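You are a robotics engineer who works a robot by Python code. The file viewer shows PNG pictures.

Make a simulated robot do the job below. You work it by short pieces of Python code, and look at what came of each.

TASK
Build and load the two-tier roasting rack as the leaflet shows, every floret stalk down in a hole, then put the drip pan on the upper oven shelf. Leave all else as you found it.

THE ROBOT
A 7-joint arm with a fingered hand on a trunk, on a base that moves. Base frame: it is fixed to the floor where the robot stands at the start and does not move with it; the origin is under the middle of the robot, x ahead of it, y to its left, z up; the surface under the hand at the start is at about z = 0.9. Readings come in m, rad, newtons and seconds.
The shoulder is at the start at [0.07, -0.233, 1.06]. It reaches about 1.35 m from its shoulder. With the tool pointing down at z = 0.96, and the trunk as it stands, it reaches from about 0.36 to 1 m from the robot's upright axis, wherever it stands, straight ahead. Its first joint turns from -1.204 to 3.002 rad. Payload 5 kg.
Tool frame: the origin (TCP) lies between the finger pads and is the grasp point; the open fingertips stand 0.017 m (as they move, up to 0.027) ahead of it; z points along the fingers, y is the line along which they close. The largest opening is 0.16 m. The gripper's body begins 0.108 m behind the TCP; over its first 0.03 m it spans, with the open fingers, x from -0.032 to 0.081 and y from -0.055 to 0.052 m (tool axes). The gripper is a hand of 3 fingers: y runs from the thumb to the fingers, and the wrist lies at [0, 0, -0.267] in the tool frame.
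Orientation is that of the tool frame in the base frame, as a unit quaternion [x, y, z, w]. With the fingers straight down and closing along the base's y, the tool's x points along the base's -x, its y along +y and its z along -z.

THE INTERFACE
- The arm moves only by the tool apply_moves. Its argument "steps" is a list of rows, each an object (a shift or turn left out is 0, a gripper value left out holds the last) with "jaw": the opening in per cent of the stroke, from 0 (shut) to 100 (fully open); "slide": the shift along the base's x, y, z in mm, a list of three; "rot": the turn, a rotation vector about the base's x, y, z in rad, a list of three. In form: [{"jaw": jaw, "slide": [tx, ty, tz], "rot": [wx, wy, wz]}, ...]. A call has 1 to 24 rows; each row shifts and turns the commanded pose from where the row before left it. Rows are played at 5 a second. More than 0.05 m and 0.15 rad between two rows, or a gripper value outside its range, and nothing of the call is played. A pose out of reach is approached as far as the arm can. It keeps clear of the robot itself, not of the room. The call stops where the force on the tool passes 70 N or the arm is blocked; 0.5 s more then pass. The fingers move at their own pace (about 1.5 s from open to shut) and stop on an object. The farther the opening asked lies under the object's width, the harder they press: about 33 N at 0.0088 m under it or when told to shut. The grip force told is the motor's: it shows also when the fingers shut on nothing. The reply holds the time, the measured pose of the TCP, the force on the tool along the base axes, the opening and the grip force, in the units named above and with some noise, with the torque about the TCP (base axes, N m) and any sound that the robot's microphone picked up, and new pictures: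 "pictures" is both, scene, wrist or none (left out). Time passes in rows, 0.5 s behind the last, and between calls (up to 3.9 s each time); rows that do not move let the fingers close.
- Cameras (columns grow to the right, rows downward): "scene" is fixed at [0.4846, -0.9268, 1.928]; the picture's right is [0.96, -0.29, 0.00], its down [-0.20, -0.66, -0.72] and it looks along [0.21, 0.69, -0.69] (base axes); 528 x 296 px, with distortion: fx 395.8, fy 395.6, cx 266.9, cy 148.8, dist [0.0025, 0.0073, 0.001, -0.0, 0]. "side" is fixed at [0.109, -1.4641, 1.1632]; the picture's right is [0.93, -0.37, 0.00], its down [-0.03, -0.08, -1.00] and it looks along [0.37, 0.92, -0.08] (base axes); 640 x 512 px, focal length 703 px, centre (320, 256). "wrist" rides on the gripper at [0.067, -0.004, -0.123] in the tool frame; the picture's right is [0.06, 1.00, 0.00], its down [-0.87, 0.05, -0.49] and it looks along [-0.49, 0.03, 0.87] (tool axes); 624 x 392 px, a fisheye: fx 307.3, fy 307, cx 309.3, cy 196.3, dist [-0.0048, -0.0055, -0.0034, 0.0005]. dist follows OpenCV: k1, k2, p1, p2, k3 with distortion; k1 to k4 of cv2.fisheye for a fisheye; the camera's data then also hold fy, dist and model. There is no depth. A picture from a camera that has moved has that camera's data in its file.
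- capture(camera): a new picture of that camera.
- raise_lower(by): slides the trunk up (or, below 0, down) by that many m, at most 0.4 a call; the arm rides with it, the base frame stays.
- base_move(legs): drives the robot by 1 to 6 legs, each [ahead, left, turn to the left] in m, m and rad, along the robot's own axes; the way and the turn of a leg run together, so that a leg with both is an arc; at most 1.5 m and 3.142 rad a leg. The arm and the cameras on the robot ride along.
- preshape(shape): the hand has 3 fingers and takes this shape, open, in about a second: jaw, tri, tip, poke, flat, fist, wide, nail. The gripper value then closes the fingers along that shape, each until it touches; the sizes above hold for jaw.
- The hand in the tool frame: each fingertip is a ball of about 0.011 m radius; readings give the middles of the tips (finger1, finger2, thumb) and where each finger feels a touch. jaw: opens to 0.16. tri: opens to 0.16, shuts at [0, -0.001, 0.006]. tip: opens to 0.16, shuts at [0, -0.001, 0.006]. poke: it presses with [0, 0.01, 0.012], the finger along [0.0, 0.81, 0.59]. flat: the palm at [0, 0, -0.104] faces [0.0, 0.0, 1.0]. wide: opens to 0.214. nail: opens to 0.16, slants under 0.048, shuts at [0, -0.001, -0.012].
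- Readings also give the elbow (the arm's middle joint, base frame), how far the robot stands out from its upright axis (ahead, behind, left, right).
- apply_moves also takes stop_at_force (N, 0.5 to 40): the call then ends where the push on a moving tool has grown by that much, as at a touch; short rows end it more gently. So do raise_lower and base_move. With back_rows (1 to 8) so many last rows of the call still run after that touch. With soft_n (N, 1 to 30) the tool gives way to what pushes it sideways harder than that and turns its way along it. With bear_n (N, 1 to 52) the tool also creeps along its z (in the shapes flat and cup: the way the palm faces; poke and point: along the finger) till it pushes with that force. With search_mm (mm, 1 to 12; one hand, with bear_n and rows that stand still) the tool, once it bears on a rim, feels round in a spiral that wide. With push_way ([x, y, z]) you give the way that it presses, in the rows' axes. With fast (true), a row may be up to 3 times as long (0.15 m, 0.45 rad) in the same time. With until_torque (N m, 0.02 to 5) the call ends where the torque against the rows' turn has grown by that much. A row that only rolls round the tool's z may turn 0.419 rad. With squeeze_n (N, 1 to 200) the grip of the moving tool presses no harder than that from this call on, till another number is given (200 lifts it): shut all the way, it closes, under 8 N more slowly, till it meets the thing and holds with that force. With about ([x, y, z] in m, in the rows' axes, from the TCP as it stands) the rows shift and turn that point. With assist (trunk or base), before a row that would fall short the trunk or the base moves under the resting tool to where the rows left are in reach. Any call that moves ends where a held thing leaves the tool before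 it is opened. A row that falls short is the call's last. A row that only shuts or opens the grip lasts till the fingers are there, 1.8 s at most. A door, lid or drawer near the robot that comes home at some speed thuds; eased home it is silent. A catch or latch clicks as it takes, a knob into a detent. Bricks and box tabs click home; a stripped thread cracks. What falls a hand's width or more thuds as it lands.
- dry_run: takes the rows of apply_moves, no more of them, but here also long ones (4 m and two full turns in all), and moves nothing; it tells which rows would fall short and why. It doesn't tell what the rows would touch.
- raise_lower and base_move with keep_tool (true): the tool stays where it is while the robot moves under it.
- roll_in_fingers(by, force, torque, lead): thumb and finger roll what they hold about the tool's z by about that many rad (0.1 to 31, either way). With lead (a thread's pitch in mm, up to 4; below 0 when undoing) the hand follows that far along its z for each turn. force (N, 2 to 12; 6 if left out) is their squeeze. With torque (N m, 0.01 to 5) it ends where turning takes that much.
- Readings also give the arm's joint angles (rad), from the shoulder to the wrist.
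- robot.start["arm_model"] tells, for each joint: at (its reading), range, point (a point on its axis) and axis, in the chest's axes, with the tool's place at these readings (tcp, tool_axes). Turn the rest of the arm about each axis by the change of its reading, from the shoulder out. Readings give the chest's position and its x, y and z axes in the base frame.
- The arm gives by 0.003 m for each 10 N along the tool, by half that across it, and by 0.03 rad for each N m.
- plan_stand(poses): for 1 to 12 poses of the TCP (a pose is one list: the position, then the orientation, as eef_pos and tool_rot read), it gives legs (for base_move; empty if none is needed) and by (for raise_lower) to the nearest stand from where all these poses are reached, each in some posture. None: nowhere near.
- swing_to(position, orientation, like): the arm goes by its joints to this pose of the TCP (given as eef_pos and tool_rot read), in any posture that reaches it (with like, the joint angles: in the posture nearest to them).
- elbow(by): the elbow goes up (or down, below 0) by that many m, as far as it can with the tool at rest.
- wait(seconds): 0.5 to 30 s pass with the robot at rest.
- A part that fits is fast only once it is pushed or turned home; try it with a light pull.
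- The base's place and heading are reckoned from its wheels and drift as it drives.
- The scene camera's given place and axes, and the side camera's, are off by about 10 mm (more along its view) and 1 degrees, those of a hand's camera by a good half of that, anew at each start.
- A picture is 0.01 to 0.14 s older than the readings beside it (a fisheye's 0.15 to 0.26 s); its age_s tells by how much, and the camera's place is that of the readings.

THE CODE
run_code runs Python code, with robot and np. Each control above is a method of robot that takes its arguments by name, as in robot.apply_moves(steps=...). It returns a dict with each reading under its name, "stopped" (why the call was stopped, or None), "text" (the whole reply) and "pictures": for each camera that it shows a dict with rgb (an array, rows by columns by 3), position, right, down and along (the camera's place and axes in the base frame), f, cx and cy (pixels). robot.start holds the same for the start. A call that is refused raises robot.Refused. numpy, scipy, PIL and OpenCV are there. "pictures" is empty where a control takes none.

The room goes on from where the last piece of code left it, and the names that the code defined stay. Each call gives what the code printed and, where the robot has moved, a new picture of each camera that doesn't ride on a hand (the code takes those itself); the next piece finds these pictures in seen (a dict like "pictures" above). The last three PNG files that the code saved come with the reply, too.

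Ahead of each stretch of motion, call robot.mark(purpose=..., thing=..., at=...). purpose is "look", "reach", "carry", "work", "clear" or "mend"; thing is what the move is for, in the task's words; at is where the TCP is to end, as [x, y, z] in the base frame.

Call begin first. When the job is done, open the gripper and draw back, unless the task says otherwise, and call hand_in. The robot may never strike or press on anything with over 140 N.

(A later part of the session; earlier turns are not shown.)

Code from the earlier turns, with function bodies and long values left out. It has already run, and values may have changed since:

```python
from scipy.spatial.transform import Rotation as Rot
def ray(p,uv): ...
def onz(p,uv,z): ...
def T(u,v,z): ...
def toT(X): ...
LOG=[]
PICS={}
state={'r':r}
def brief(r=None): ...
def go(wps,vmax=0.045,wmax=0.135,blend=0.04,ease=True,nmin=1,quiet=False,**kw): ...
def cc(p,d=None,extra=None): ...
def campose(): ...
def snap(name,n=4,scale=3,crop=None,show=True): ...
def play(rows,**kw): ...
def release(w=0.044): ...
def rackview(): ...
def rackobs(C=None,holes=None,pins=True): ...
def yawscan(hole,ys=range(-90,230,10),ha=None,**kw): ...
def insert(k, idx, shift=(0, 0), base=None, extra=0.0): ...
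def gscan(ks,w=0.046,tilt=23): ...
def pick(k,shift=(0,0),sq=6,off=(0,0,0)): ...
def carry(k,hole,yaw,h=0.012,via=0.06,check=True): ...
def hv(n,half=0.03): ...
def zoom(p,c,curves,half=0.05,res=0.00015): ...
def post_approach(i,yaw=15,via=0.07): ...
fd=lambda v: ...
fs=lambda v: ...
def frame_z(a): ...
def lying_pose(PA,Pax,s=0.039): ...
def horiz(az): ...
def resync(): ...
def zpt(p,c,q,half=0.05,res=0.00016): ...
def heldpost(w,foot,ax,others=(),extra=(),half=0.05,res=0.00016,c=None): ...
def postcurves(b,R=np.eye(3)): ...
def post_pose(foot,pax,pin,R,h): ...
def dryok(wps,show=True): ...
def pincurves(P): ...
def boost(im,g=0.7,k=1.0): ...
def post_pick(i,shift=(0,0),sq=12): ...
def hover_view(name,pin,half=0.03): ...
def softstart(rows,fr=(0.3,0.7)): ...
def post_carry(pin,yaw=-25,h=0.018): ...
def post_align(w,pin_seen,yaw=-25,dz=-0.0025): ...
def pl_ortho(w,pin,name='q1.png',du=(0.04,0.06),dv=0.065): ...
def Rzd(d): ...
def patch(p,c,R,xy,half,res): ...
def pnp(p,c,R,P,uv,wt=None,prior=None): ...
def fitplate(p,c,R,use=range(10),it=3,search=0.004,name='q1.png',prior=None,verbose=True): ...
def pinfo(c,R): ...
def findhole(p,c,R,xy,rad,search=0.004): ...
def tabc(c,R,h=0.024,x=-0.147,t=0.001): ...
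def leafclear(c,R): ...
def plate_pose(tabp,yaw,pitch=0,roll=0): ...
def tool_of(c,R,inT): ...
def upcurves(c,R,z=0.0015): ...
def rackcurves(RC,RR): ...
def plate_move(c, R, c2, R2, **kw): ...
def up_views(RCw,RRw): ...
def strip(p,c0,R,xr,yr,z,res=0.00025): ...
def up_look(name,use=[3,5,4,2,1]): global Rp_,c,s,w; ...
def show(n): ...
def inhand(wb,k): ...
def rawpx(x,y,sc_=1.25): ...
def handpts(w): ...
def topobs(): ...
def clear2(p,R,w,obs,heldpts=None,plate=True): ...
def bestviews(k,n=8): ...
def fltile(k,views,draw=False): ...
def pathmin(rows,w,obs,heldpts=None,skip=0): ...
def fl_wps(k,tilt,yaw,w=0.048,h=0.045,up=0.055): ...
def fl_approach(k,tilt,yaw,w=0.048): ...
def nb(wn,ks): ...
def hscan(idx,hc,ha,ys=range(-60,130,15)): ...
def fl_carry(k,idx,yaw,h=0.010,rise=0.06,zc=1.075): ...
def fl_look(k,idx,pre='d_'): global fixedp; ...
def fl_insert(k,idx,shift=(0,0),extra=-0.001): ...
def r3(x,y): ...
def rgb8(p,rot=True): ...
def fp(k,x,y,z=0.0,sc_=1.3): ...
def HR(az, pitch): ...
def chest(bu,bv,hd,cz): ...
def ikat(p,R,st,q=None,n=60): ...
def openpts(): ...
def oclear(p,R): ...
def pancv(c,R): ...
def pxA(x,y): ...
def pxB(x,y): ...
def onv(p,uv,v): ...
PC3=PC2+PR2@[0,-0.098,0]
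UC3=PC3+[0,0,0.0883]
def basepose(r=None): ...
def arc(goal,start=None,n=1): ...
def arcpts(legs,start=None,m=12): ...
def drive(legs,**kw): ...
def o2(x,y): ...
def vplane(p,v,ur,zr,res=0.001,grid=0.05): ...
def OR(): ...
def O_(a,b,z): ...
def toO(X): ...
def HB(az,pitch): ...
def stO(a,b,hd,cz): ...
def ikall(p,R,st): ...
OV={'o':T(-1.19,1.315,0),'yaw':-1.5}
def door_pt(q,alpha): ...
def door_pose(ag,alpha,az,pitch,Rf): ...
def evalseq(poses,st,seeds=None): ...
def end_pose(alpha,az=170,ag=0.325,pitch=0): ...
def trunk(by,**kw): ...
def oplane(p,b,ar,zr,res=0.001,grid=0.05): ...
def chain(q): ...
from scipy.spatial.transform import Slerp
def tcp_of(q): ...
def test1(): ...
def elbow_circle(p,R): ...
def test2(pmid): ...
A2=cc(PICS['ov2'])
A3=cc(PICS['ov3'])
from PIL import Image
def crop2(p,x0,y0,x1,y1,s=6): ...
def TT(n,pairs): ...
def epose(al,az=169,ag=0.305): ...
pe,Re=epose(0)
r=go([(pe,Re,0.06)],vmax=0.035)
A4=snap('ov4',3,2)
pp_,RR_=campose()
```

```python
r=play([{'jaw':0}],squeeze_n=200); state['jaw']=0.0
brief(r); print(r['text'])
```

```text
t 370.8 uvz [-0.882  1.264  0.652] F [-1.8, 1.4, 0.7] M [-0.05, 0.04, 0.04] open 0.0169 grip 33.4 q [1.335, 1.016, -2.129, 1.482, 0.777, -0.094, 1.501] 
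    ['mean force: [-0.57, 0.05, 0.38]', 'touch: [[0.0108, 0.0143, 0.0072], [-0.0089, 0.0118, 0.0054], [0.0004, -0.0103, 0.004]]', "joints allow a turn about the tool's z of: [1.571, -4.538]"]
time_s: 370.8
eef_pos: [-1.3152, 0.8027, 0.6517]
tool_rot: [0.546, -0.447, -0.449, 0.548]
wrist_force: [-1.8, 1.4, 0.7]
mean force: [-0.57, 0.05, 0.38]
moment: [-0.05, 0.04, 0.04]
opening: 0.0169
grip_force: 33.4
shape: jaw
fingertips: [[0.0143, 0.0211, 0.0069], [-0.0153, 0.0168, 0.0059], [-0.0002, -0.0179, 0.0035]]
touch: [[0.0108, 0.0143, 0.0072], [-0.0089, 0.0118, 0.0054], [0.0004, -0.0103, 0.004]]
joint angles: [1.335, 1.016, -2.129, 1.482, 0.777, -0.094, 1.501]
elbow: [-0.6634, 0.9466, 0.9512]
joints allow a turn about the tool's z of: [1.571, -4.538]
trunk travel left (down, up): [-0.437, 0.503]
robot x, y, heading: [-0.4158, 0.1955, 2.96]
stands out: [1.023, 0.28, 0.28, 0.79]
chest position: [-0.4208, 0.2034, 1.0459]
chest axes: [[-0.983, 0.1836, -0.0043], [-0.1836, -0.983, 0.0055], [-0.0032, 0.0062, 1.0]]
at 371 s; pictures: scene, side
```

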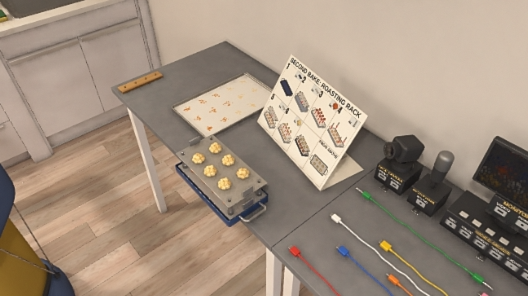

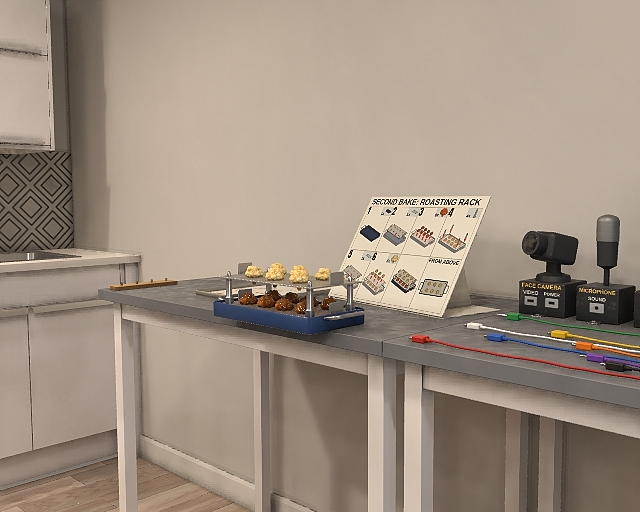

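```python
def arcrows(als,az=169):
    rows=[]; pa,Ra=epose(als[0],az)
    for al in als[1:]:
        pb,Rb=epose(al,az)
        rows.append({'slide':[float(x) for x in (pb-pa)*1000],'rot':[float(x) for x in Rot.from_matrix(Rb@Ra.T).as_rotvec()]})
        pa,Ra=pb,Rb
    return rows
robot.mark(purpose='work',thing='oven door',at=[float(x) for x in epose(80)[0]])
pstart,Rstart=campose()
r=play(arcrows([0,0.6,1.8,3.6,6,9,12,15,18,20]),soft_n=8)
brief(r); print(r['text'])
def dstate():
    p,R=campose(); r=state['r']
    Ro=OR().T
    print('tcp',toO(p).round(4),'rot',np.degrees(Ro@Rot.from_matrix(R@Rstart.T).as_rotvec()).round(1),'F',(Ro@np.array(r['wrist_force'])).round(1),'elb',toO(np.array(r['elbow'])).round(2))
dstate(); print(toO(epose(20)[0]))
A5=snap('ov5',3,2)
```

```text
t 373.1 uvz [-0.887  1.114  0.599] F [-3.6, 2.9, 0.1] M [0.01, 0.03, 0.08] open 0.0169 grip 32.7 q [1.189, 0.932, -2.124, 1.641, 0.993, -0.236, 0.915] 
    ['touch: [[0.0109, 0.015, 0.0071], [-0.0088, 0.0116, 0.0049], [0.0009, -0.0107, 0.004]]', "joints allow a turn about the tool's z of: [2.269, -4.014]"]
time_s: 373.1
eef_pos: [-1.2596, 0.6632, 0.5988]
tool_rot: [0.597, -0.336, -0.552, 0.476]
wrist_force: [-3.6, 2.9, 0.1]
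moment: [0.01, 0.03, 0.08]
opening: 0.0169
grip_force: 32.7
shape: jaw
fingertips: [[0.0143, 0.0211, 0.0069], [-0.015, 0.0157, 0.0061], [-0.0002, -0.0194, 0.0041]]
touch: [[0.0109, 0.015, 0.0071], [-0.0088, 0.0116, 0.0049], [0.0009, -0.0107, 0.004]]
joint angles: [1.189, 0.932, -2.124, 1.641, 0.993, -0.236, 0.915]
elbow: [-0.6834, 0.923, 0.8933]
joints allow a turn about the tool's z of: [2.269, -4.014]
trunk travel left (down, up): [-0.437, 0.503]
robot x, y, heading: [-0.4158, 0.1955, 2.96]
stands out: [0.941, 0.28, 0.28, 0.767]
chest position: [-0.4209, 0.2031, 1.0459]
chest axes: [[-0.983, 0.1837, -0.0044], [-0.1837, -0.983, 0.0052], [-0.0033, 0.0059, 1.0]]
tcp [ 0.308 -0.192  0.6  ] rot [20.1 -0.4 -0.6] F [-2.2  4.   0.1] elb [ 0.94 -0.17  0.89]
[ 0.31  -0.195  0.601]
at 373 s; pictures: scene, side, ov5.png
```

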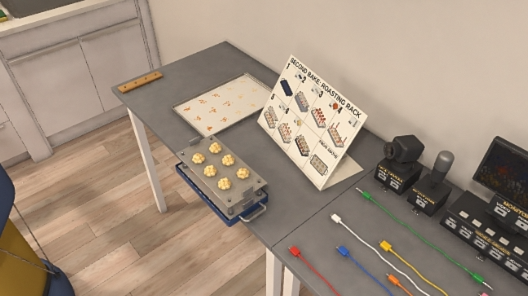

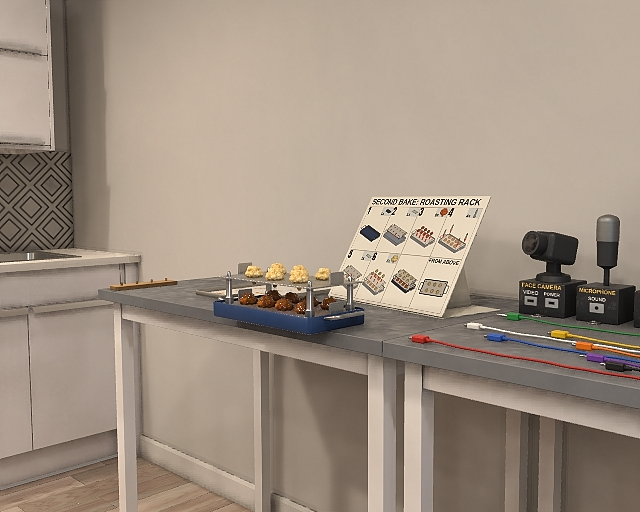

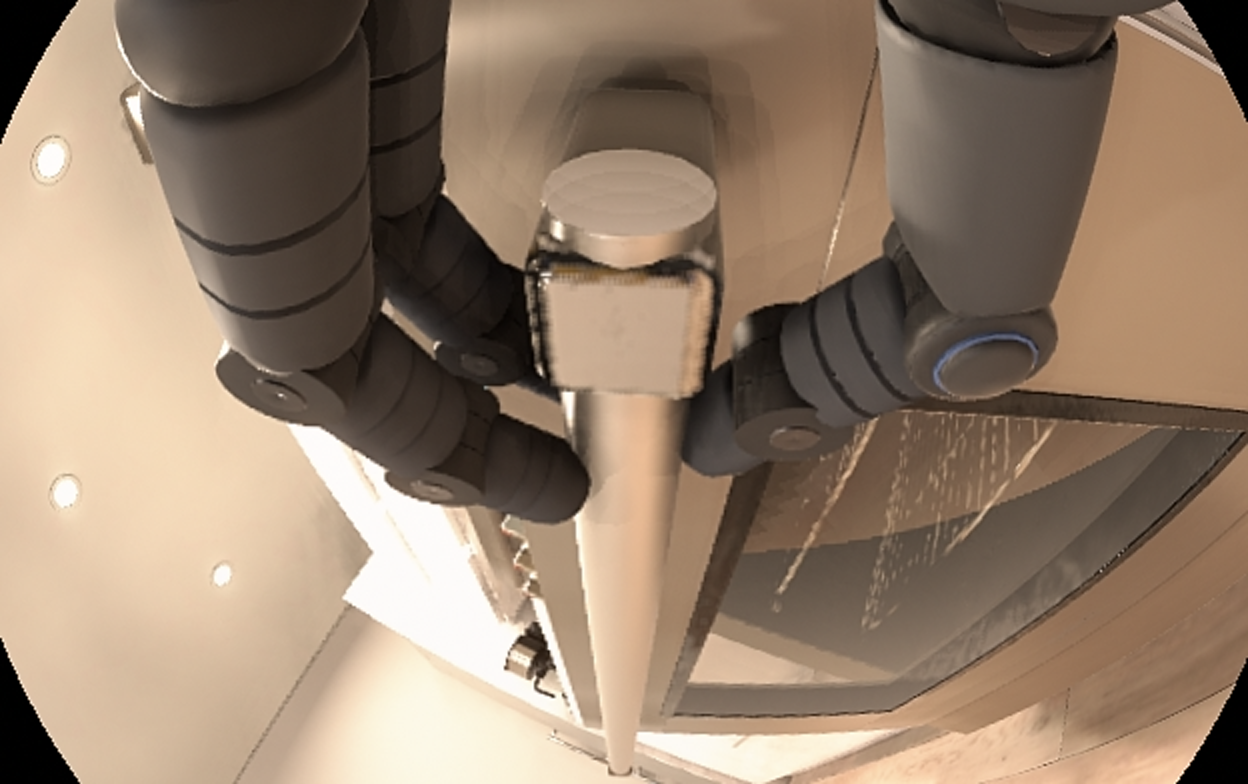

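```python
als=[20,21,23,26]+list(np.linspace(29.6,73.5,13))+[76.5,78.5,79.6,80]
r=play(arcrows(als),soft_n=8)
brief(r); print(r['stopped']); dstate(); print(toO(epose(80)[0]))
A6=snap('ov6',3,2)
```

```text
t 377.5 uvz [-0.89   0.883  0.197] F [16.9, -10.5, -0.4] M [0.07, -0.1, 0.36] open 0.0182 grip 33.1 q [0.407, 0.126, -1.466, 0.257, 1.248, 0.623, 0.04] 
    ['touch: [[0.0101, 0.0132, 0.004], [-0.0093, 0.011, 0.0028], [0.0005, -0.011, 0.0056]]', "joints allow a turn about the tool's z of: [5.411, -2.967]"]
None
tcp [ 0.311 -0.423  0.197] rot [83.3 -0.1  1.3] F [ 11.7 -16.1  -0.4] elb [ 0.81 -0.56  0.53]
[ 0.31  -0.433  0.21 ]
at 378 s; pictures: scene, side, ov6.png
```

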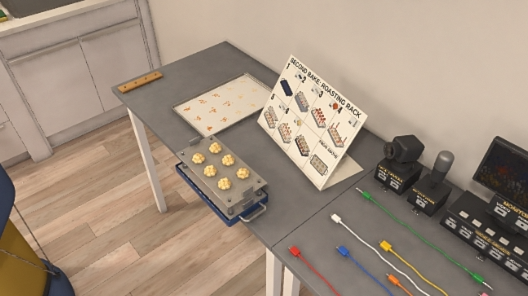

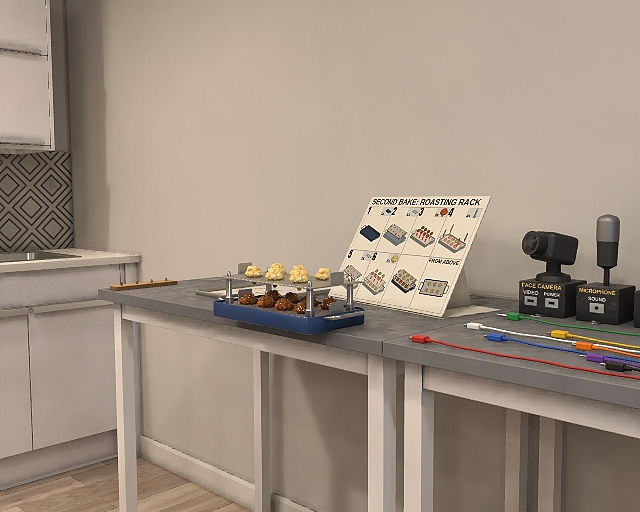

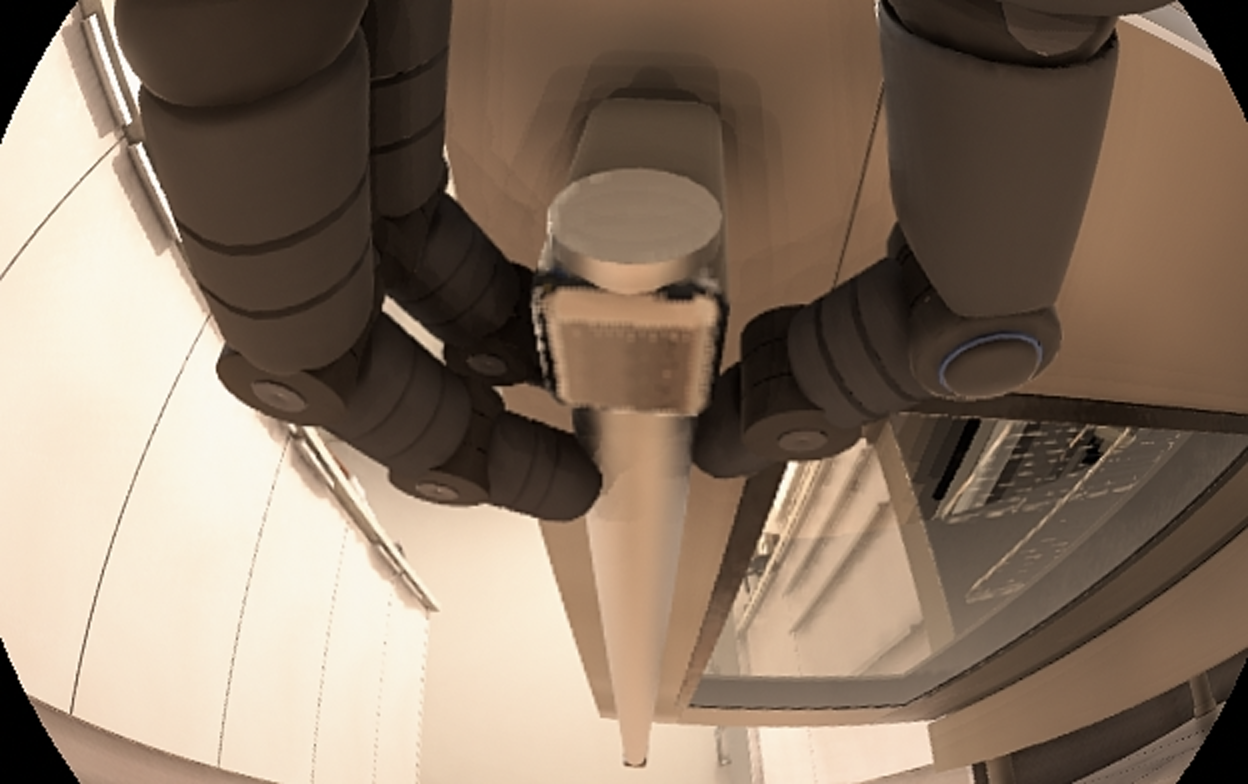

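```python
pD,RD_=campose(); DOOR_OPEN=(pD.copy(),RD_.copy(),state['r']['joint angles'],basepose())
w1_=O_(0.49,-0.425,0.205)
RL=HB(169+OV['yaw'],0)
w2_=O_(0.50,-0.47,0.58)
Rm_=Slerp([0,1],Rot.from_matrix([RD_,RL]))(0.05).as_matrix()
print(dryok([(w1_,Rm_,0.085),(w2_,RL,0.12)]))
robot.mark(purpose='clear',thing='oven door',at=[float(x) for x in w2_])
r=play([{'jaw':45}]); state['jaw']=0.072; brief(r); dstate()
A7=snap('ov7',2,2)
```

```text
True
t 380.4 uvz [-0.889  0.883  0.198] F [0.4, -0.3, -0.3] M [0.02, 0.0, -0.05] open 0.0715 grip 0.2 q [0.403, 0.122, -1.456, 0.258, 1.251, 0.616, 0.03] 
    ['mean force: [0.41, -0.26, 0.98]', "joints allow a turn about the tool's z of: [5.411, -2.967]"]
tcp [ 0.312 -0.423  0.197] rot [83.6 -0.5  0.3] F [ 0.3 -0.4 -0.3] elb [ 0.8  -0.56  0.53]
at 380 s; pictures: scene, side, ov7.png
```

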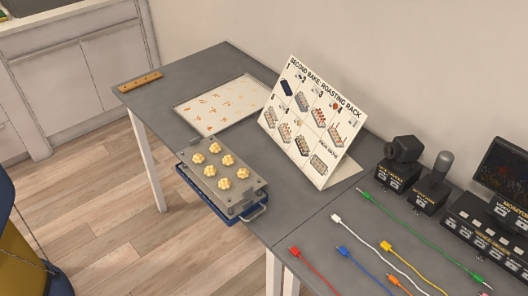

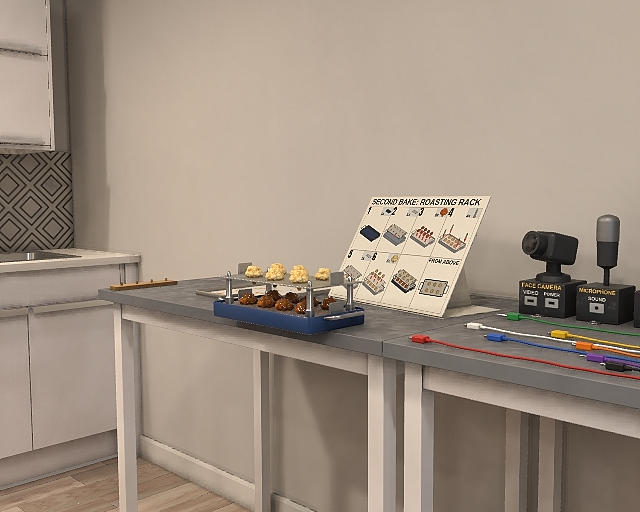

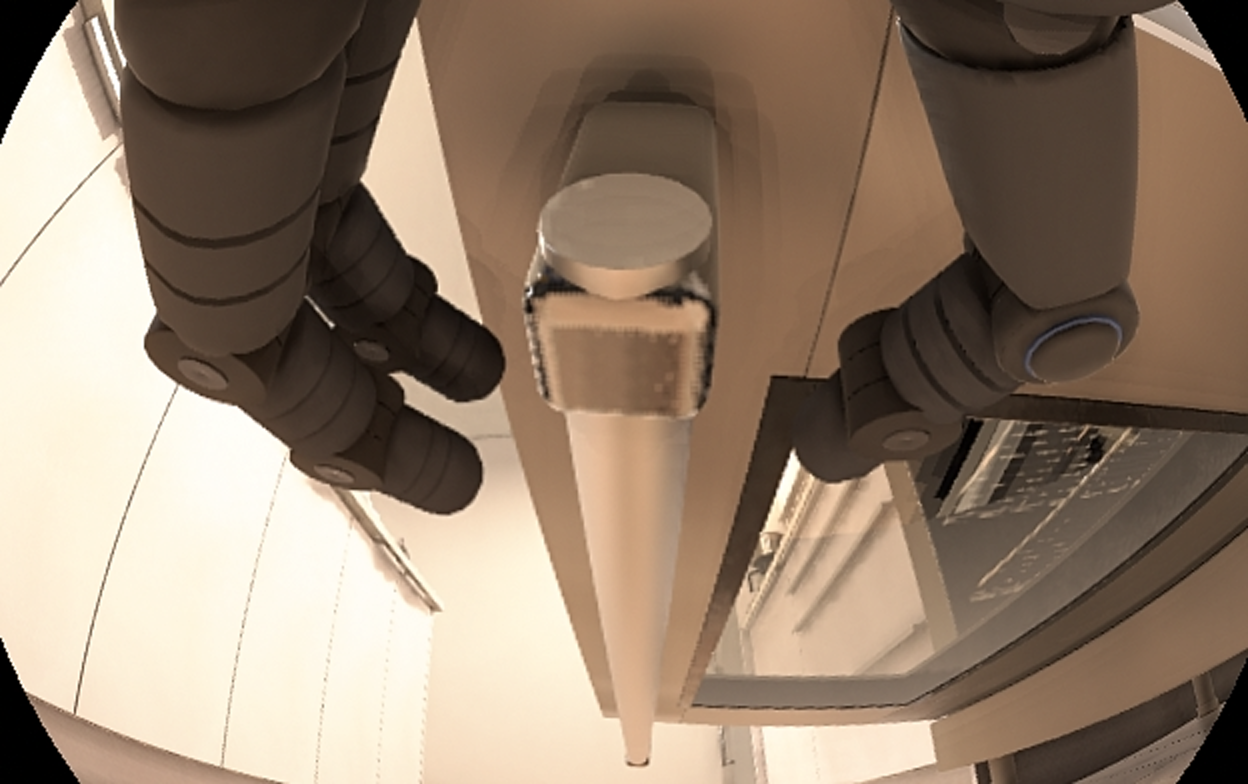

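```python
w1_=O_(0.505,-0.425,0.20)
r=go([(w1_,RD_,0.072),(w2_,RL,0.115)],blend=0.035)
dstate()
A8=snap('ov8',5,2)
```

```text
t 384.9 uvz [-0.705  0.839  0.584] F [0.3, -0.1, -0.2] M [-0.01, 0.03, 0.03] open 0.1137 grip 0.1 q [0.246, 1.018, -1.354, 2.215, 0.951, -0.202, 0.489] 
    ["joints allow a turn about the tool's z of: [2.443, -3.491]"]
    err mm [-2.7  6.9  3.9] deg [ 0.61 -0.4  -0.76] rows 17
tcp [ 0.495 -0.463  0.585] rot [ 0.4 -0.9 -0.9] F [ 0.2 -0.2 -0.2] elb [ 1.16 -0.28  0.73]
at 385 s; pictures: scene, side, ov8.png
```

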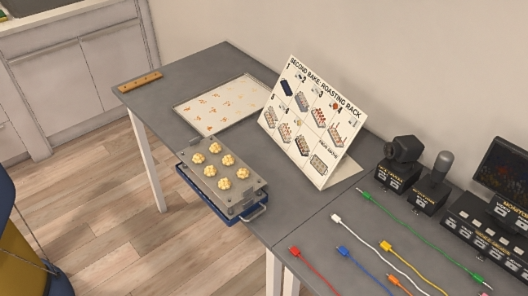

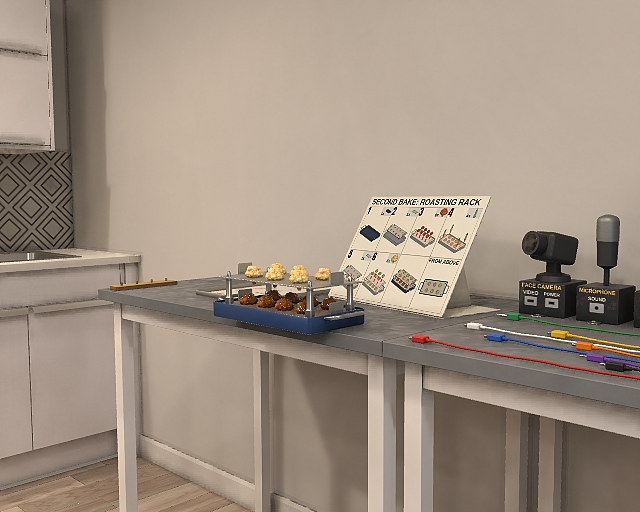

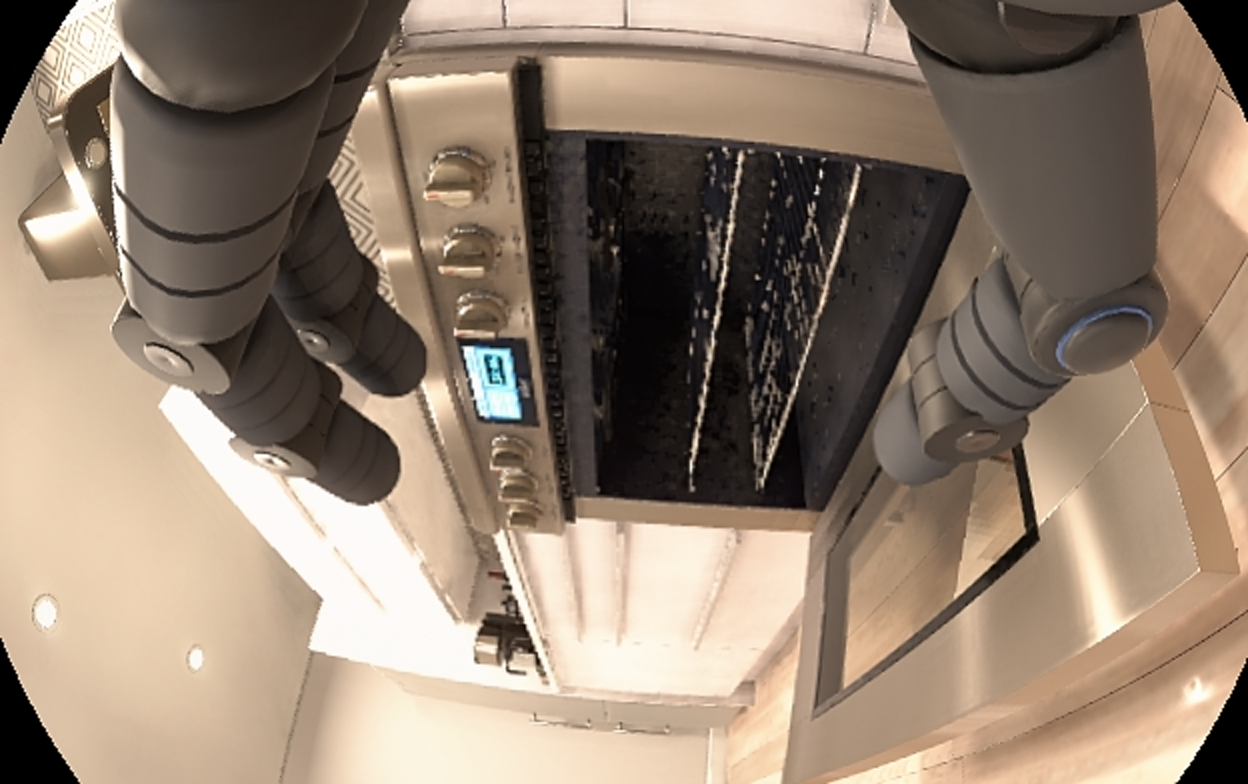

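```python
def upright(p,s=2,gamma=1.0,name='u.png',box=None):
    im=rgb8(p).astype(float)/255
    im=(im**gamma*255).astype(np.uint8)
    I=Image.fromarray(im).resize((624*s,392*s),Image.BICUBIC)
    if box: I=I.crop([int(v*s/2) for v in box])
    I.save(name)
A8=snap('ov8',12,2,show=False)
upright(A8,6,0.45,'u.png',(520,90,1000,560))
for i,r_l in enumerate(LOG):
    f=r_l['wrist_force']
    if r_l['grip_force']>3 and abs(f[2])>1.0 and r_l['eef_pos'][2]>1.0: print(i,r_l['time_s'],np.round(r_l['eef_pos'],2),f,r_l['opening'])
```

```text
6 23.7 [0.48 0.32 1.03] [0.4, 0.6, -3.9] 0.0021
70 153.5 [0.3  0.67 1.02] [-0.9, 0.4, -1.1] 0.0088
71 158.2 [0.55 0.14 1.07] [0.1, 0.1, -1.6] 0.0089
107 250.8 [0.64 0.13 1.04] [-0.3, 0.5, -3.7] 0.0054
108 252.1 [0.64 0.13 1.02] [0.7, -0.7, -3.8] 0.0054
109 254.0 [0.64 0.13 1.02] [0.7, 0.1, -3.7] 0.0053
110 256.3 [0.64 0.13 1.01] [0.0, -0.4, -3.7] 0.0049
111 257.1 [0.64 0.13 1.01] [1.4, 0.8, 3.3] 0.0048
112 258.2 [0.64 0.13 1.01] [0.1, 0.8, 3.9] 0.0048
118 273.4 [ 0.76 -0.06  1.02] [-1.3, -0.1, 3.2] 0.0279
141 319.9 [ 0.67 -0.01  1.03] [-0.1, -0.1, -1.1] 0.03
at 385 s; pictures: u.png
```

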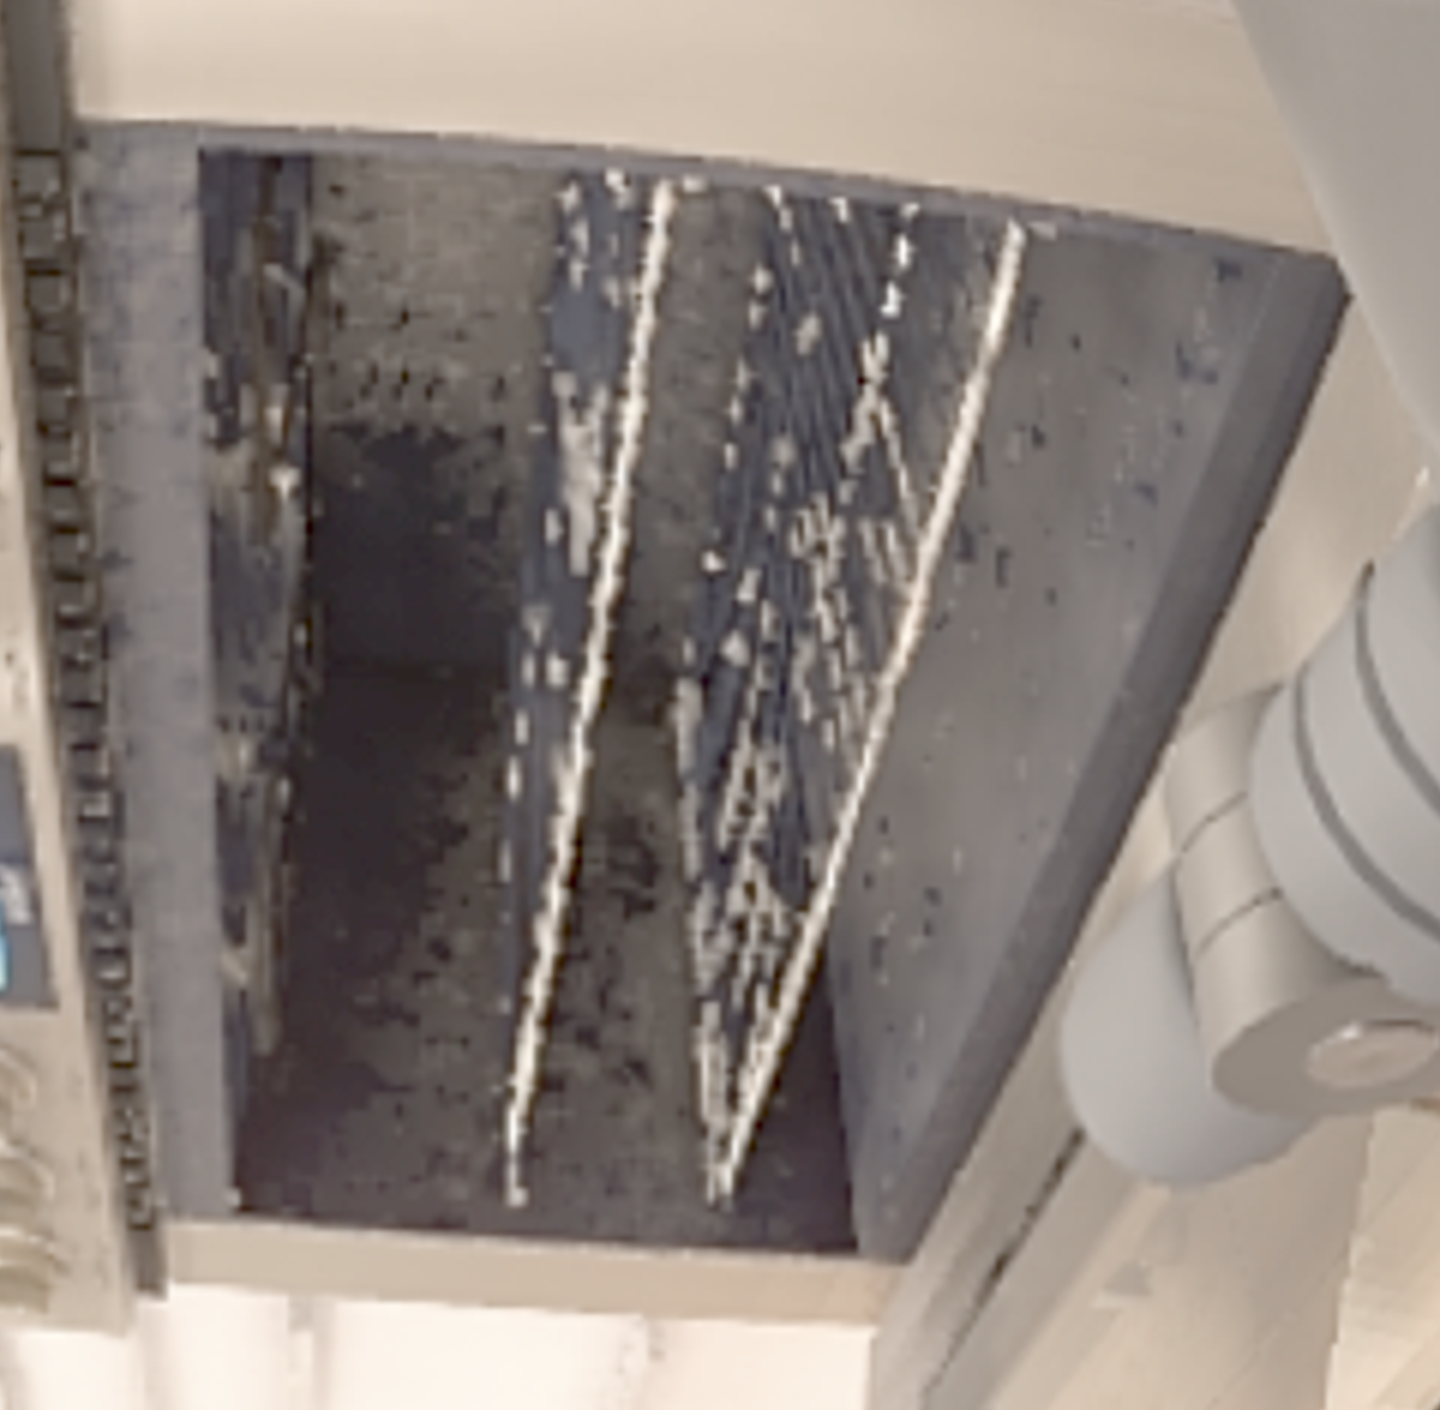

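```python
print(basepose(), toT(PC3) if abs(PC3[0]-0.54)>0.01 else PC3, UC3)
qc=np.array(state['r']['joint angles'])
RG=HB(-1.6,10)
print(RG.round(2), toT(RG[:,2]))
def tseq():
    return [(T(0.33,-0.277,0.93),RG),(T(0.485,-0.28,0.945),RG),(T(0.485,-0.28,0.99),RG),(T(0.36,-0.277,0.99),RG)]
res=[]
for u in (-0.35,-0.25,-0.15):
  for v in (-0.3,-0.1,0.1,0.25):
    for hd in (-30,-10,10,30):
      for cz in (1.3,1.42):
        b=evalseq(tseq(),(u,v,hd,cz),[qc])
        if b: res.append((round(b[0],2),u,v,hd,cz,b[1][0].round(2),b[1][1].round(2),b[2][0][3].round(2)))
res.sort(key=lambda x:-x[0])
for x in res[:40]: print(x)
```

```text
[ -0.302   0.346 146.01 ] [ 0.541 -0.281  0.901] [ 0.608 -0.04   0.989]
[[-0.38 -0.16  0.91]
 [ 0.93 -0.07  0.37]
 [ 0.    0.98  0.17]] [ 0.984 -0.027  0.174]
(np.float64(0.77), -0.35, 0.25, -30, 1.42, array([ 0.5 ,  0.74, -1.26,  1.67,  0.7 ,  0.04,  0.82]), array([ 0.65,  0.53, -1.23,  1.4 ,  0.58,  0.04,  0.87]), array([-0.39, -0.4 ,  1.04]))
(np.float64(0.68), -0.35, 0.1, -30, 1.42, array([ 0.43,  0.6 , -1.29,  1.78,  0.76, -0.05,  0.59]), array([ 0.58,  0.41, -1.25,  1.51,  0.64, -0.07,  0.68]), array([-0.37, -0.49,  0.99]))
(np.float64(0.63), -0.25, 0.25, -30, 1.42, array([ 0.4 ,  0.87, -1.27,  1.81,  0.78,  0.08,  0.79]), array([ 0.56,  0.68, -1.23,  1.6 ,  0.64,  0.03,  0.83]), array([-0.37, -0.42,  1.07]))
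(np.float64(0.6), -0.35, 0.25, -30, 1.3, array([ 0.58,  0.83, -1.23,  1.88,  0.63, -0.13,  0.81]), array([ 0.73,  0.62, -1.2 ,  1.6 ,  0.5 , -0.13,  0.87]), array([-0.4 , -0.44,  0.97]))
(np.float64(0.58), -0.35, -0.1, -30, 1.42, array([ 0.32,  0.35, -1.34,  1.79,  0.85, -0.09,  0.29]), array([ 0.47,  0.18, -1.27,  1.53,  0.73, -0.12,  0.42]), array([-0.33, -0.56,  0.91]))
(np.float64(0.51), -0.25, 0.1, -30, 1.42, array([ 0.31,  0.72, -1.3 ,  1.93,  0.83, -0.01,  0.53]), array([ 0.47,  0.54, -1.25,  1.71,  0.7 , -0.08,  0.61]), array([-0.35, -0.51,  1.  ]))
(np.float64(0.5), -0.15, 0.25, -30, 1.42, array([ 0.28,  1.  , -1.28,  1.93,  0.86,  0.14,  0.77]), array([ 0.44,  0.81, -1.23,  1.77,  0.7 ,  0.04,  0.79]), array([-0.34, -0.43,  1.1 ]))
(np.float64(0.49), -0.35, 0.1, -30, 1.3, array([ 0.5 ,  0.66, -1.26,  1.99,  0.72, -0.24,  0.54]), array([ 0.66,  0.47, -1.22,  1.71,  0.59, -0.26,  0.65]), array([-0.36, -0.53,  0.9 ]))
(np.float64(0.49), -0.25, -0.1, -30, 1.42, array([ 0.19,  0.45, -1.36,  1.95,  0.89, -0.03,  0.21]), array([ 0.35,  0.29, -1.28,  1.73,  0.77, -0.11,  0.31]), array([-0.32, -0.58,  0.91]))
(np.float64(0.48), -0.35, 0.25, -10, 1.42, array([ 0.23,  1.03, -1.12,  1.78,  0.99, -0.02,  0.88]), array([ 0.43,  0.87, -1.07,  1.56,  0.78, -0.04,  0.93]), array([-0.31, -0.46,  1.11]))
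(np.float64(0.47), -0.35, -0.1, -30, 1.3, array([ 0.38,  0.36, -1.31,  2.01,  0.84, -0.29,  0.18]), array([ 0.54,  0.21, -1.24,  1.73,  0.71, -0.32,  0.34]), array([-0.31, -0.58,  0.81]))
(np.float64(0.47), -0.35, -0.1, -10, 1.42, array([ 0.14,  0.52, -1.11,  1.91,  1.  , -0.08,  0.25]), array([ 0.32,  0.41, -1.03,  1.69,  0.85, -0.16,  0.37]), array([-0.28, -0.6 ,  0.93]))
(np.float64(0.47), -0.35, 0.1, -10, 1.42, array([ 0.19,  0.84, -1.11,  1.89,  1.  , -0.08,  0.6 ]), array([ 0.38,  0.71, -1.06,  1.67,  0.82, -0.13,  0.69]), array([-0.3 , -0.55,  1.03]))
(np.float64(0.47), -0.35, 0.25, -10, 1.3, array([ 0.31,  1.17, -1.13,  2.  ,  0.96, -0.17,  0.86]), array([ 0.51,  0.99, -1.07,  1.77,  0.72, -0.21,  0.93]), array([-0.32, -0.5 ,  1.07]))
(np.float64(0.46), -0.35, -0.3, -10, 1.3, array([ 0.12,  0.16, -1.12,  2.  ,  1.  , -0.16, -0.18]), array([ 0.31,  0.08, -1.01,  1.77,  0.88, -0.26, -0.02]), array([-0.25, -0.61,  0.75]))
(np.float64(0.46), -0.35, -0.3, -10, 1.42, array([ 0.09,  0.18, -1.15,  1.79,  1.01, -0.01,  0.01]), array([ 0.27,  0.09, -1.04,  1.56,  0.89, -0.08,  0.13]), array([-0.27, -0.62,  0.87]))
(np.float64(0.44), -0.25, 0.25, -30, 1.3, array([ 0.48,  0.98, -1.24,  2.03,  0.72, -0.09,  0.77]), array([ 0.64,  0.76, -1.21,  1.8 ,  0.57, -0.15,  0.83]), array([-0.38, -0.46,  1.  ]))
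(np.float64(0.43), -0.35, -0.3, 10, 1.42, array([-0.11,  0.24, -0.81,  1.91,  1.04,  0.05, -0.03]), array([ 0.09,  0.21, -0.7 ,  1.73,  0.91, -0.06,  0.07]), array([-0.25, -0.63,  0.87]))
(np.float64(0.41), -0.25, 0.1, -10, 1.42, array([-0.  ,  0.91, -1.06,  2.02,  1.06,  0.01,  0.53]), array([ 0.2 ,  0.78, -0.99,  1.85,  0.87, -0.1 ,  0.6 ]), array([-0.28, -0.56,  1.05]))
(np.float64(0.4), -0.35, -0.1, 10, 1.42, array([-0.21,  0.59, -0.72,  2.02,  1.07, -0.02,  0.23]), array([ 0.01,  0.55, -0.64,  1.84,  0.91, -0.14,  0.33]), array([-0.26, -0.62,  0.95]))
(np.float64(0.39), -0.35, -0.3, 30, 1.42, array([-0.34,  0.22, -0.46,  2.03,  1.05,  0.11, -0.03]), array([-0.14,  0.26, -0.32,  1.88,  0.93, -0.04,  0.05]), array([-0.25, -0.63,  0.89]))
(np.float64(0.38), -0.25, -0.1, -10, 1.42, array([-0.04,  0.57, -1.09,  2.04,  1.02,  0.02,  0.17]), array([ 0.15,  0.47, -1.  ,  1.87,  0.88, -0.11,  0.26]), array([-0.27, -0.61,  0.93]))
(np.float64(0.38), -0.25, 0.25, -10, 1.42, array([ 0.03,  1.1 , -1.06,  1.9 ,  1.09,  0.05,  0.84]), array([ 0.24,  0.97, -0.99,  1.73,  0.85, -0.03,  0.87]), array([-0.28, -0.47,  1.14]))
(np.float64(0.38), -0.15, 0.1, -30, 1.42, array([ 0.19,  0.84, -1.32,  2.04,  0.9 ,  0.07,  0.49]), array([ 0.36,  0.66, -1.25,  1.88,  0.76, -0.05,  0.55]), array([-0.33, -0.52,  1.03]))
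(np.float64(0.35), -0.35, 0.1, -10, 1.3, array([ 0.27,  0.95, -1.1 ,  2.12,  0.99, -0.25,  0.53]), array([ 0.47,  0.8 , -1.05,  1.87,  0.78, -0.32,  0.66]), array([-0.29, -0.59,  0.96]))
(np.float64(0.35), -0.15, -0.1, -30, 1.42, array([ 0.07,  0.56, -1.38,  2.07,  0.92,  0.06,  0.14]), array([ 0.23,  0.39, -1.29,  1.9 ,  0.81, -0.08,  0.22]), array([-0.3 , -0.59,  0.93]))
(np.float64(0.33), -0.35, -0.1, -10, 1.3, array([ 0.18,  0.55, -1.08,  2.14,  1.  , -0.26,  0.1 ]), array([ 0.38,  0.45, -1.01,  1.89,  0.84, -0.35,  0.27]), array([-0.26, -0.62,  0.82]))
(np.float64(0.33), -0.35, 0.1, 10, 1.42, array([-0.34,  0.93, -0.63,  1.97,  1.14, -0.04,  0.61]), array([-0.09,  0.87, -0.58,  1.79,  0.92, -0.12,  0.69]), array([-0.25, -0.56,  1.08]))
(np.float64(0.33), -0.25, 0.1, 10, 1.42, array([-0.59,  0.86, -0.5 ,  2.08,  1.14,  0.1 ,  0.55]), array([-0.34,  0.84, -0.44,  1.95,  0.94, -0.05,  0.6 ]), array([-0.25, -0.56,  1.09]))
(np.float64(0.33), -0.25, 0.25, -10, 1.3, array([ 0.11,  1.27, -1.1 ,  2.12,  1.1 , -0.1 ,  0.8 ]), array([ 0.32,  1.11, -1.01,  1.94,  0.82, -0.19,  0.87]), array([-0.27, -0.52,  1.11]))
(np.float64(0.32), -0.35, -0.3, 10, 1.3, array([-0.08,  0.23, -0.8 ,  2.14,  1.03, -0.1 , -0.25]), array([ 0.13,  0.21, -0.67,  1.94,  0.91, -0.24, -0.11]), array([-0.24, -0.62,  0.75]))
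(np.float64(0.32), -0.25, 0.1, -30, 1.3, array([ 0.39,  0.79, -1.28,  2.15,  0.8 , -0.19,  0.47]), array([ 0.56,  0.6 , -1.23,  1.91,  0.66, -0.27,  0.58]), array([-0.34, -0.55,  0.92]))
(np.float64(0.31), -0.35, -0.1, 30, 1.42, array([-0.58,  0.48, -0.28,  2.1 ,  1.07,  0.06,  0.26]), array([-0.37,  0.54, -0.18,  1.95,  0.92, -0.1 ,  0.35]), array([-0.26, -0.6 ,  0.98]))
(np.float64(0.3), -0.15, 0.1, -10, 1.42, array([-0.23,  0.95, -0.99,  2.11,  1.11,  0.13,  0.48]), array([-0.01,  0.84, -0.91,  1.99,  0.91, -0.03,  0.53]), array([-0.25, -0.56,  1.07]))
(np.float64(0.3), -0.15, 0.25, -30, 1.3, array([ 0.35,  1.12, -1.26,  2.15,  0.82, -0.01,  0.75]), array([ 0.53,  0.91, -1.2 ,  1.97,  0.64, -0.13,  0.79]), array([-0.36, -0.46,  1.05]))
(np.float64(0.29), -0.25, -0.1, -30, 1.3, array([ 0.24,  0.46, -1.34,  2.17,  0.89, -0.22,  0.07]), array([ 0.42,  0.3 , -1.25,  1.93,  0.77, -0.32,  0.22]), array([-0.29, -0.59,  0.8 ]))
(np.float64(0.29), -0.15, 0.25, -10, 1.42, array([-0.22,  1.16, -0.95,  1.98,  1.18,  0.15,  0.81]), array([-0.  ,  1.04, -0.87,  1.87,  0.92,  0.03,  0.82]), array([-0.24, -0.48,  1.17]))
(np.float64(0.28), -0.25, -0.1, 10, 1.42, array([-0.4 ,  0.56, -0.69,  2.13,  1.07,  0.11,  0.16]), array([-0.18,  0.53, -0.59,  1.99,  0.92, -0.06,  0.23]), array([-0.25, -0.62,  0.96]))
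(np.float64(0.27), -0.15, -0.1, -10, 1.42, array([-0.22,  0.61, -1.09,  2.14,  1.05,  0.15,  0.1 ]), array([-0.02,  0.51, -0.98,  2.01,  0.91, -0.03,  0.17]), array([-0.26, -0.62,  0.95]))
(np.float64(0.26), -0.35, 0.1, 30, 1.42, array([-0.87,  0.68, -0.05,  2.01,  1.11,  0.07,  0.66]), array([-0.65,  0.75,  0.02,  1.87,  0.93, -0.06,  0.72]), array([-0.26, -0.52,  1.11]))
at 385 s; pictures: none, as the robot has not moved
```

```python
def OZ(p,xy,z): return toO(onz(p,o2(*xy),z).reshape(-1)).round(3)
def OB(p,xy,b):
    dd=ray(p,o2(*xy))[0]; P0=toO(p['position']); D=toO(p['position']+dd)-P0
    return (P0+(b-P0[1])/D[1]*D).round(3)
print('door corners',[OB(A8,xy,-0.48) for xy in [(1200,568),(1238,572),(1133,360),(1160,345)]])
print('lintel',[OB(A8,xy,0.06) for xy in [(586,140),(597,492),(547,131),(806,506),(968,178)]])
print('upper bar',[OB(A8,xy,0.08) for xy in [(742,152),(722,275),(692,488)]])
print('lower bar',[OB(A8,xy,0.08) for xy in [(859,166),(815,325),(762,488)]])
A1=cc(PICS['ov1']);A0=cc(PICS['ov0'])
upright(A2,4,1.0,'u1.png',(0,0,400,784)); upright(A7,4,1.0,'u2.png',(0,0,620,784))
I1=Image.open('u1.png');I2=Image.open('u2.png');W=Image.new('RGB',(I1.width+I2.width,I1.height));W.paste(I1,(0,0));W.paste(I2,(I1.width,0));W.resize((W.width*3//4,W.height*3//4)).save('u.png')
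import os; os.remove('u1.png'); os.remove('u2.png')
```

```text
door corners [array([ 0.437, -0.48 ,  0.349]), array([ 0.424, -0.48 ,  0.296]), array([ 0.542, -0.48 ,  0.49 ]), array([ 0.547, -0.48 ,  0.485])]
lintel [array([0.311, 0.06 , 0.669]), array([-0.393,  0.06 ,  0.668]), array([0.321, 0.06 , 0.712]), array([-0.396,  0.06 ,  0.263]), array([0.32, 0.06, 0.23])]
upper bar [array([0.299, 0.08 , 0.498]), array([0.121, 0.08 , 0.5  ]), array([-0.386,  0.08 ,  0.489])]
lower bar [array([0.3 , 0.08, 0.36]), array([0.049, 0.08 , 0.359]), array([-0.371,  0.08 ,  0.355])]
at 385 s; pictures: u.png
```

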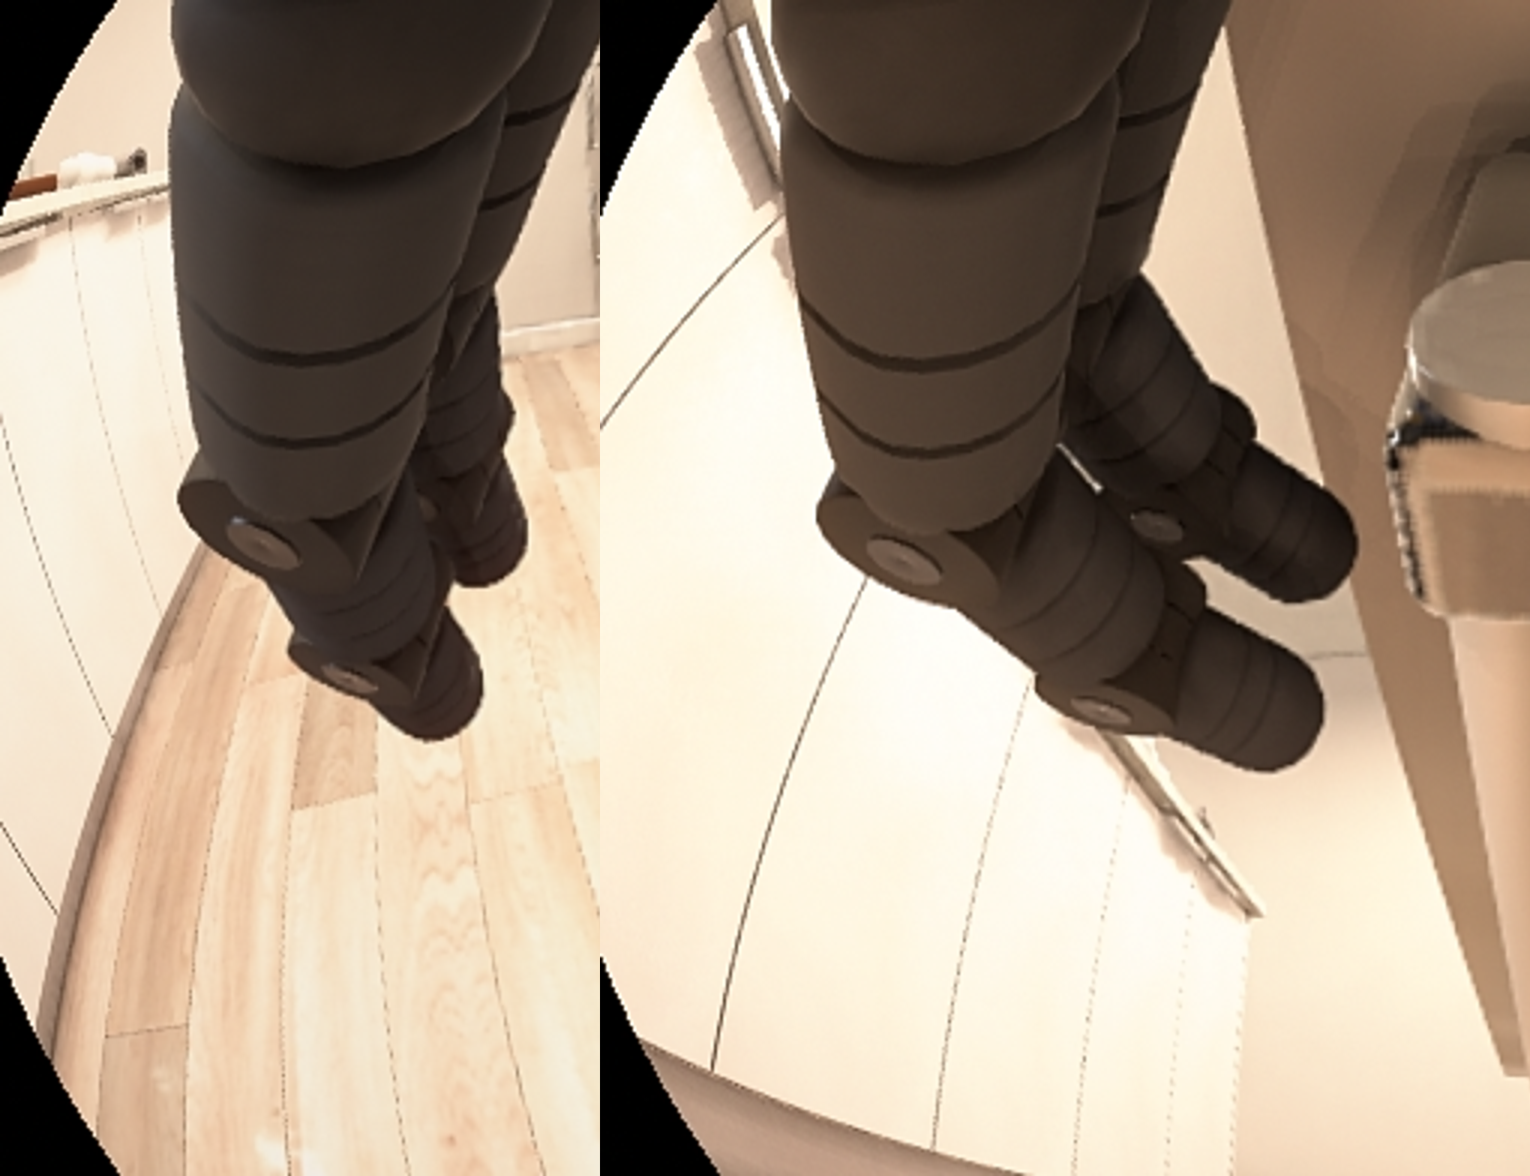

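```python
TT('seam1',[(A2,(37,609)),(A7,(75,713))])
TT('seam2',[(A2,(74,492)),(A7,(222,767))])
TT('seam1-2',[(A2,(74,492)),(A7,(75,713))])
def OA(p,xy,a):
    dd=ray(p,o2(*xy))[0]; P0=toO(p['position']); D=toO(p['position']+dd)-P0
    return (P0+(a-P0[0])/D[0]*D).round(3)
print('top edge isl',[OZ(A7,xy,0.89) for xy in [(441,610),(390,545),(340,492),(103,40)]])
print('handle',[OZ(A7,xy,0.82) for xy in [(90,20),(120,115),(370,540),(432,608)]])
print('isl top A2',[OZ(A2,xy,0.92) for xy in [(5,145),(110,114)]])
print('isl toe A2',[OZ(A2,xy,0.0) for xy in [(37,690),(90,480),(135,375)]])
print('door', [OA(A8,xy,-0.45) for xy in [(1200,568),(1238,572),(808,530)]],[OZ(A8,(1133,360),z) for z in (0.29,0.31)],[OZ(A8,(1160,345),z) for z in (0.25,0.27)])
TT('door left outer',[(A8,(1238,572)),(A7,(604,716))])
```

```text
seam1 [-0.223 -1.174  0.117] [array([-1.2,  1.9]), array([3.1, 0.7])]
seam2 [-0.607 -1.167  0.116] [array([-2. ,  1.8]), array([3.5, 0.5])]
seam1-2 [-0.317 -1.118  0.178] [array([  9.8, -26.3]), array([-32.4,   6.3])]
top edge isl [array([-1.795, -1.1  ,  0.89 ]), array([-1.214, -1.11 ,  0.89 ]), array([-0.898, -1.151,  0.89 ]), array([ 0.332, -1.173,  0.89 ])]
handle [array([ 0.379, -1.121,  0.82 ]), array([ 0.218, -1.124,  0.82 ]), array([-1.039, -1.1  ,  0.82 ]), array([-1.578, -1.068,  0.82 ])]
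isl top A2 [array([-1.23, -1.44,  0.92]), array([-1.649, -1.189,  0.92 ])]
isl toe A2 [array([-0.119, -1.247,  0.   ]), array([-0.837, -1.248,  0.   ]), array([-1.503, -1.24 ,  0.   ])]
door [array([-0.45 , -0.103, -0.905]), array([-0.45 , -0.136, -1.102]), array([-0.45 ,  0.036,  0.246])] [array([ 0.411, -0.329,  0.29 ]), array([ 0.424, -0.344,  0.31 ])] [array([ 0.412, -0.311,  0.25 ]), array([ 0.424, -0.326,  0.27 ])]
door left outer [ 0.319 -0.435  0.128] [array([0.7, 1.7]), array([ 9.1, -2.2])]
at 385 s; pictures: none, as the robot has not moved
```

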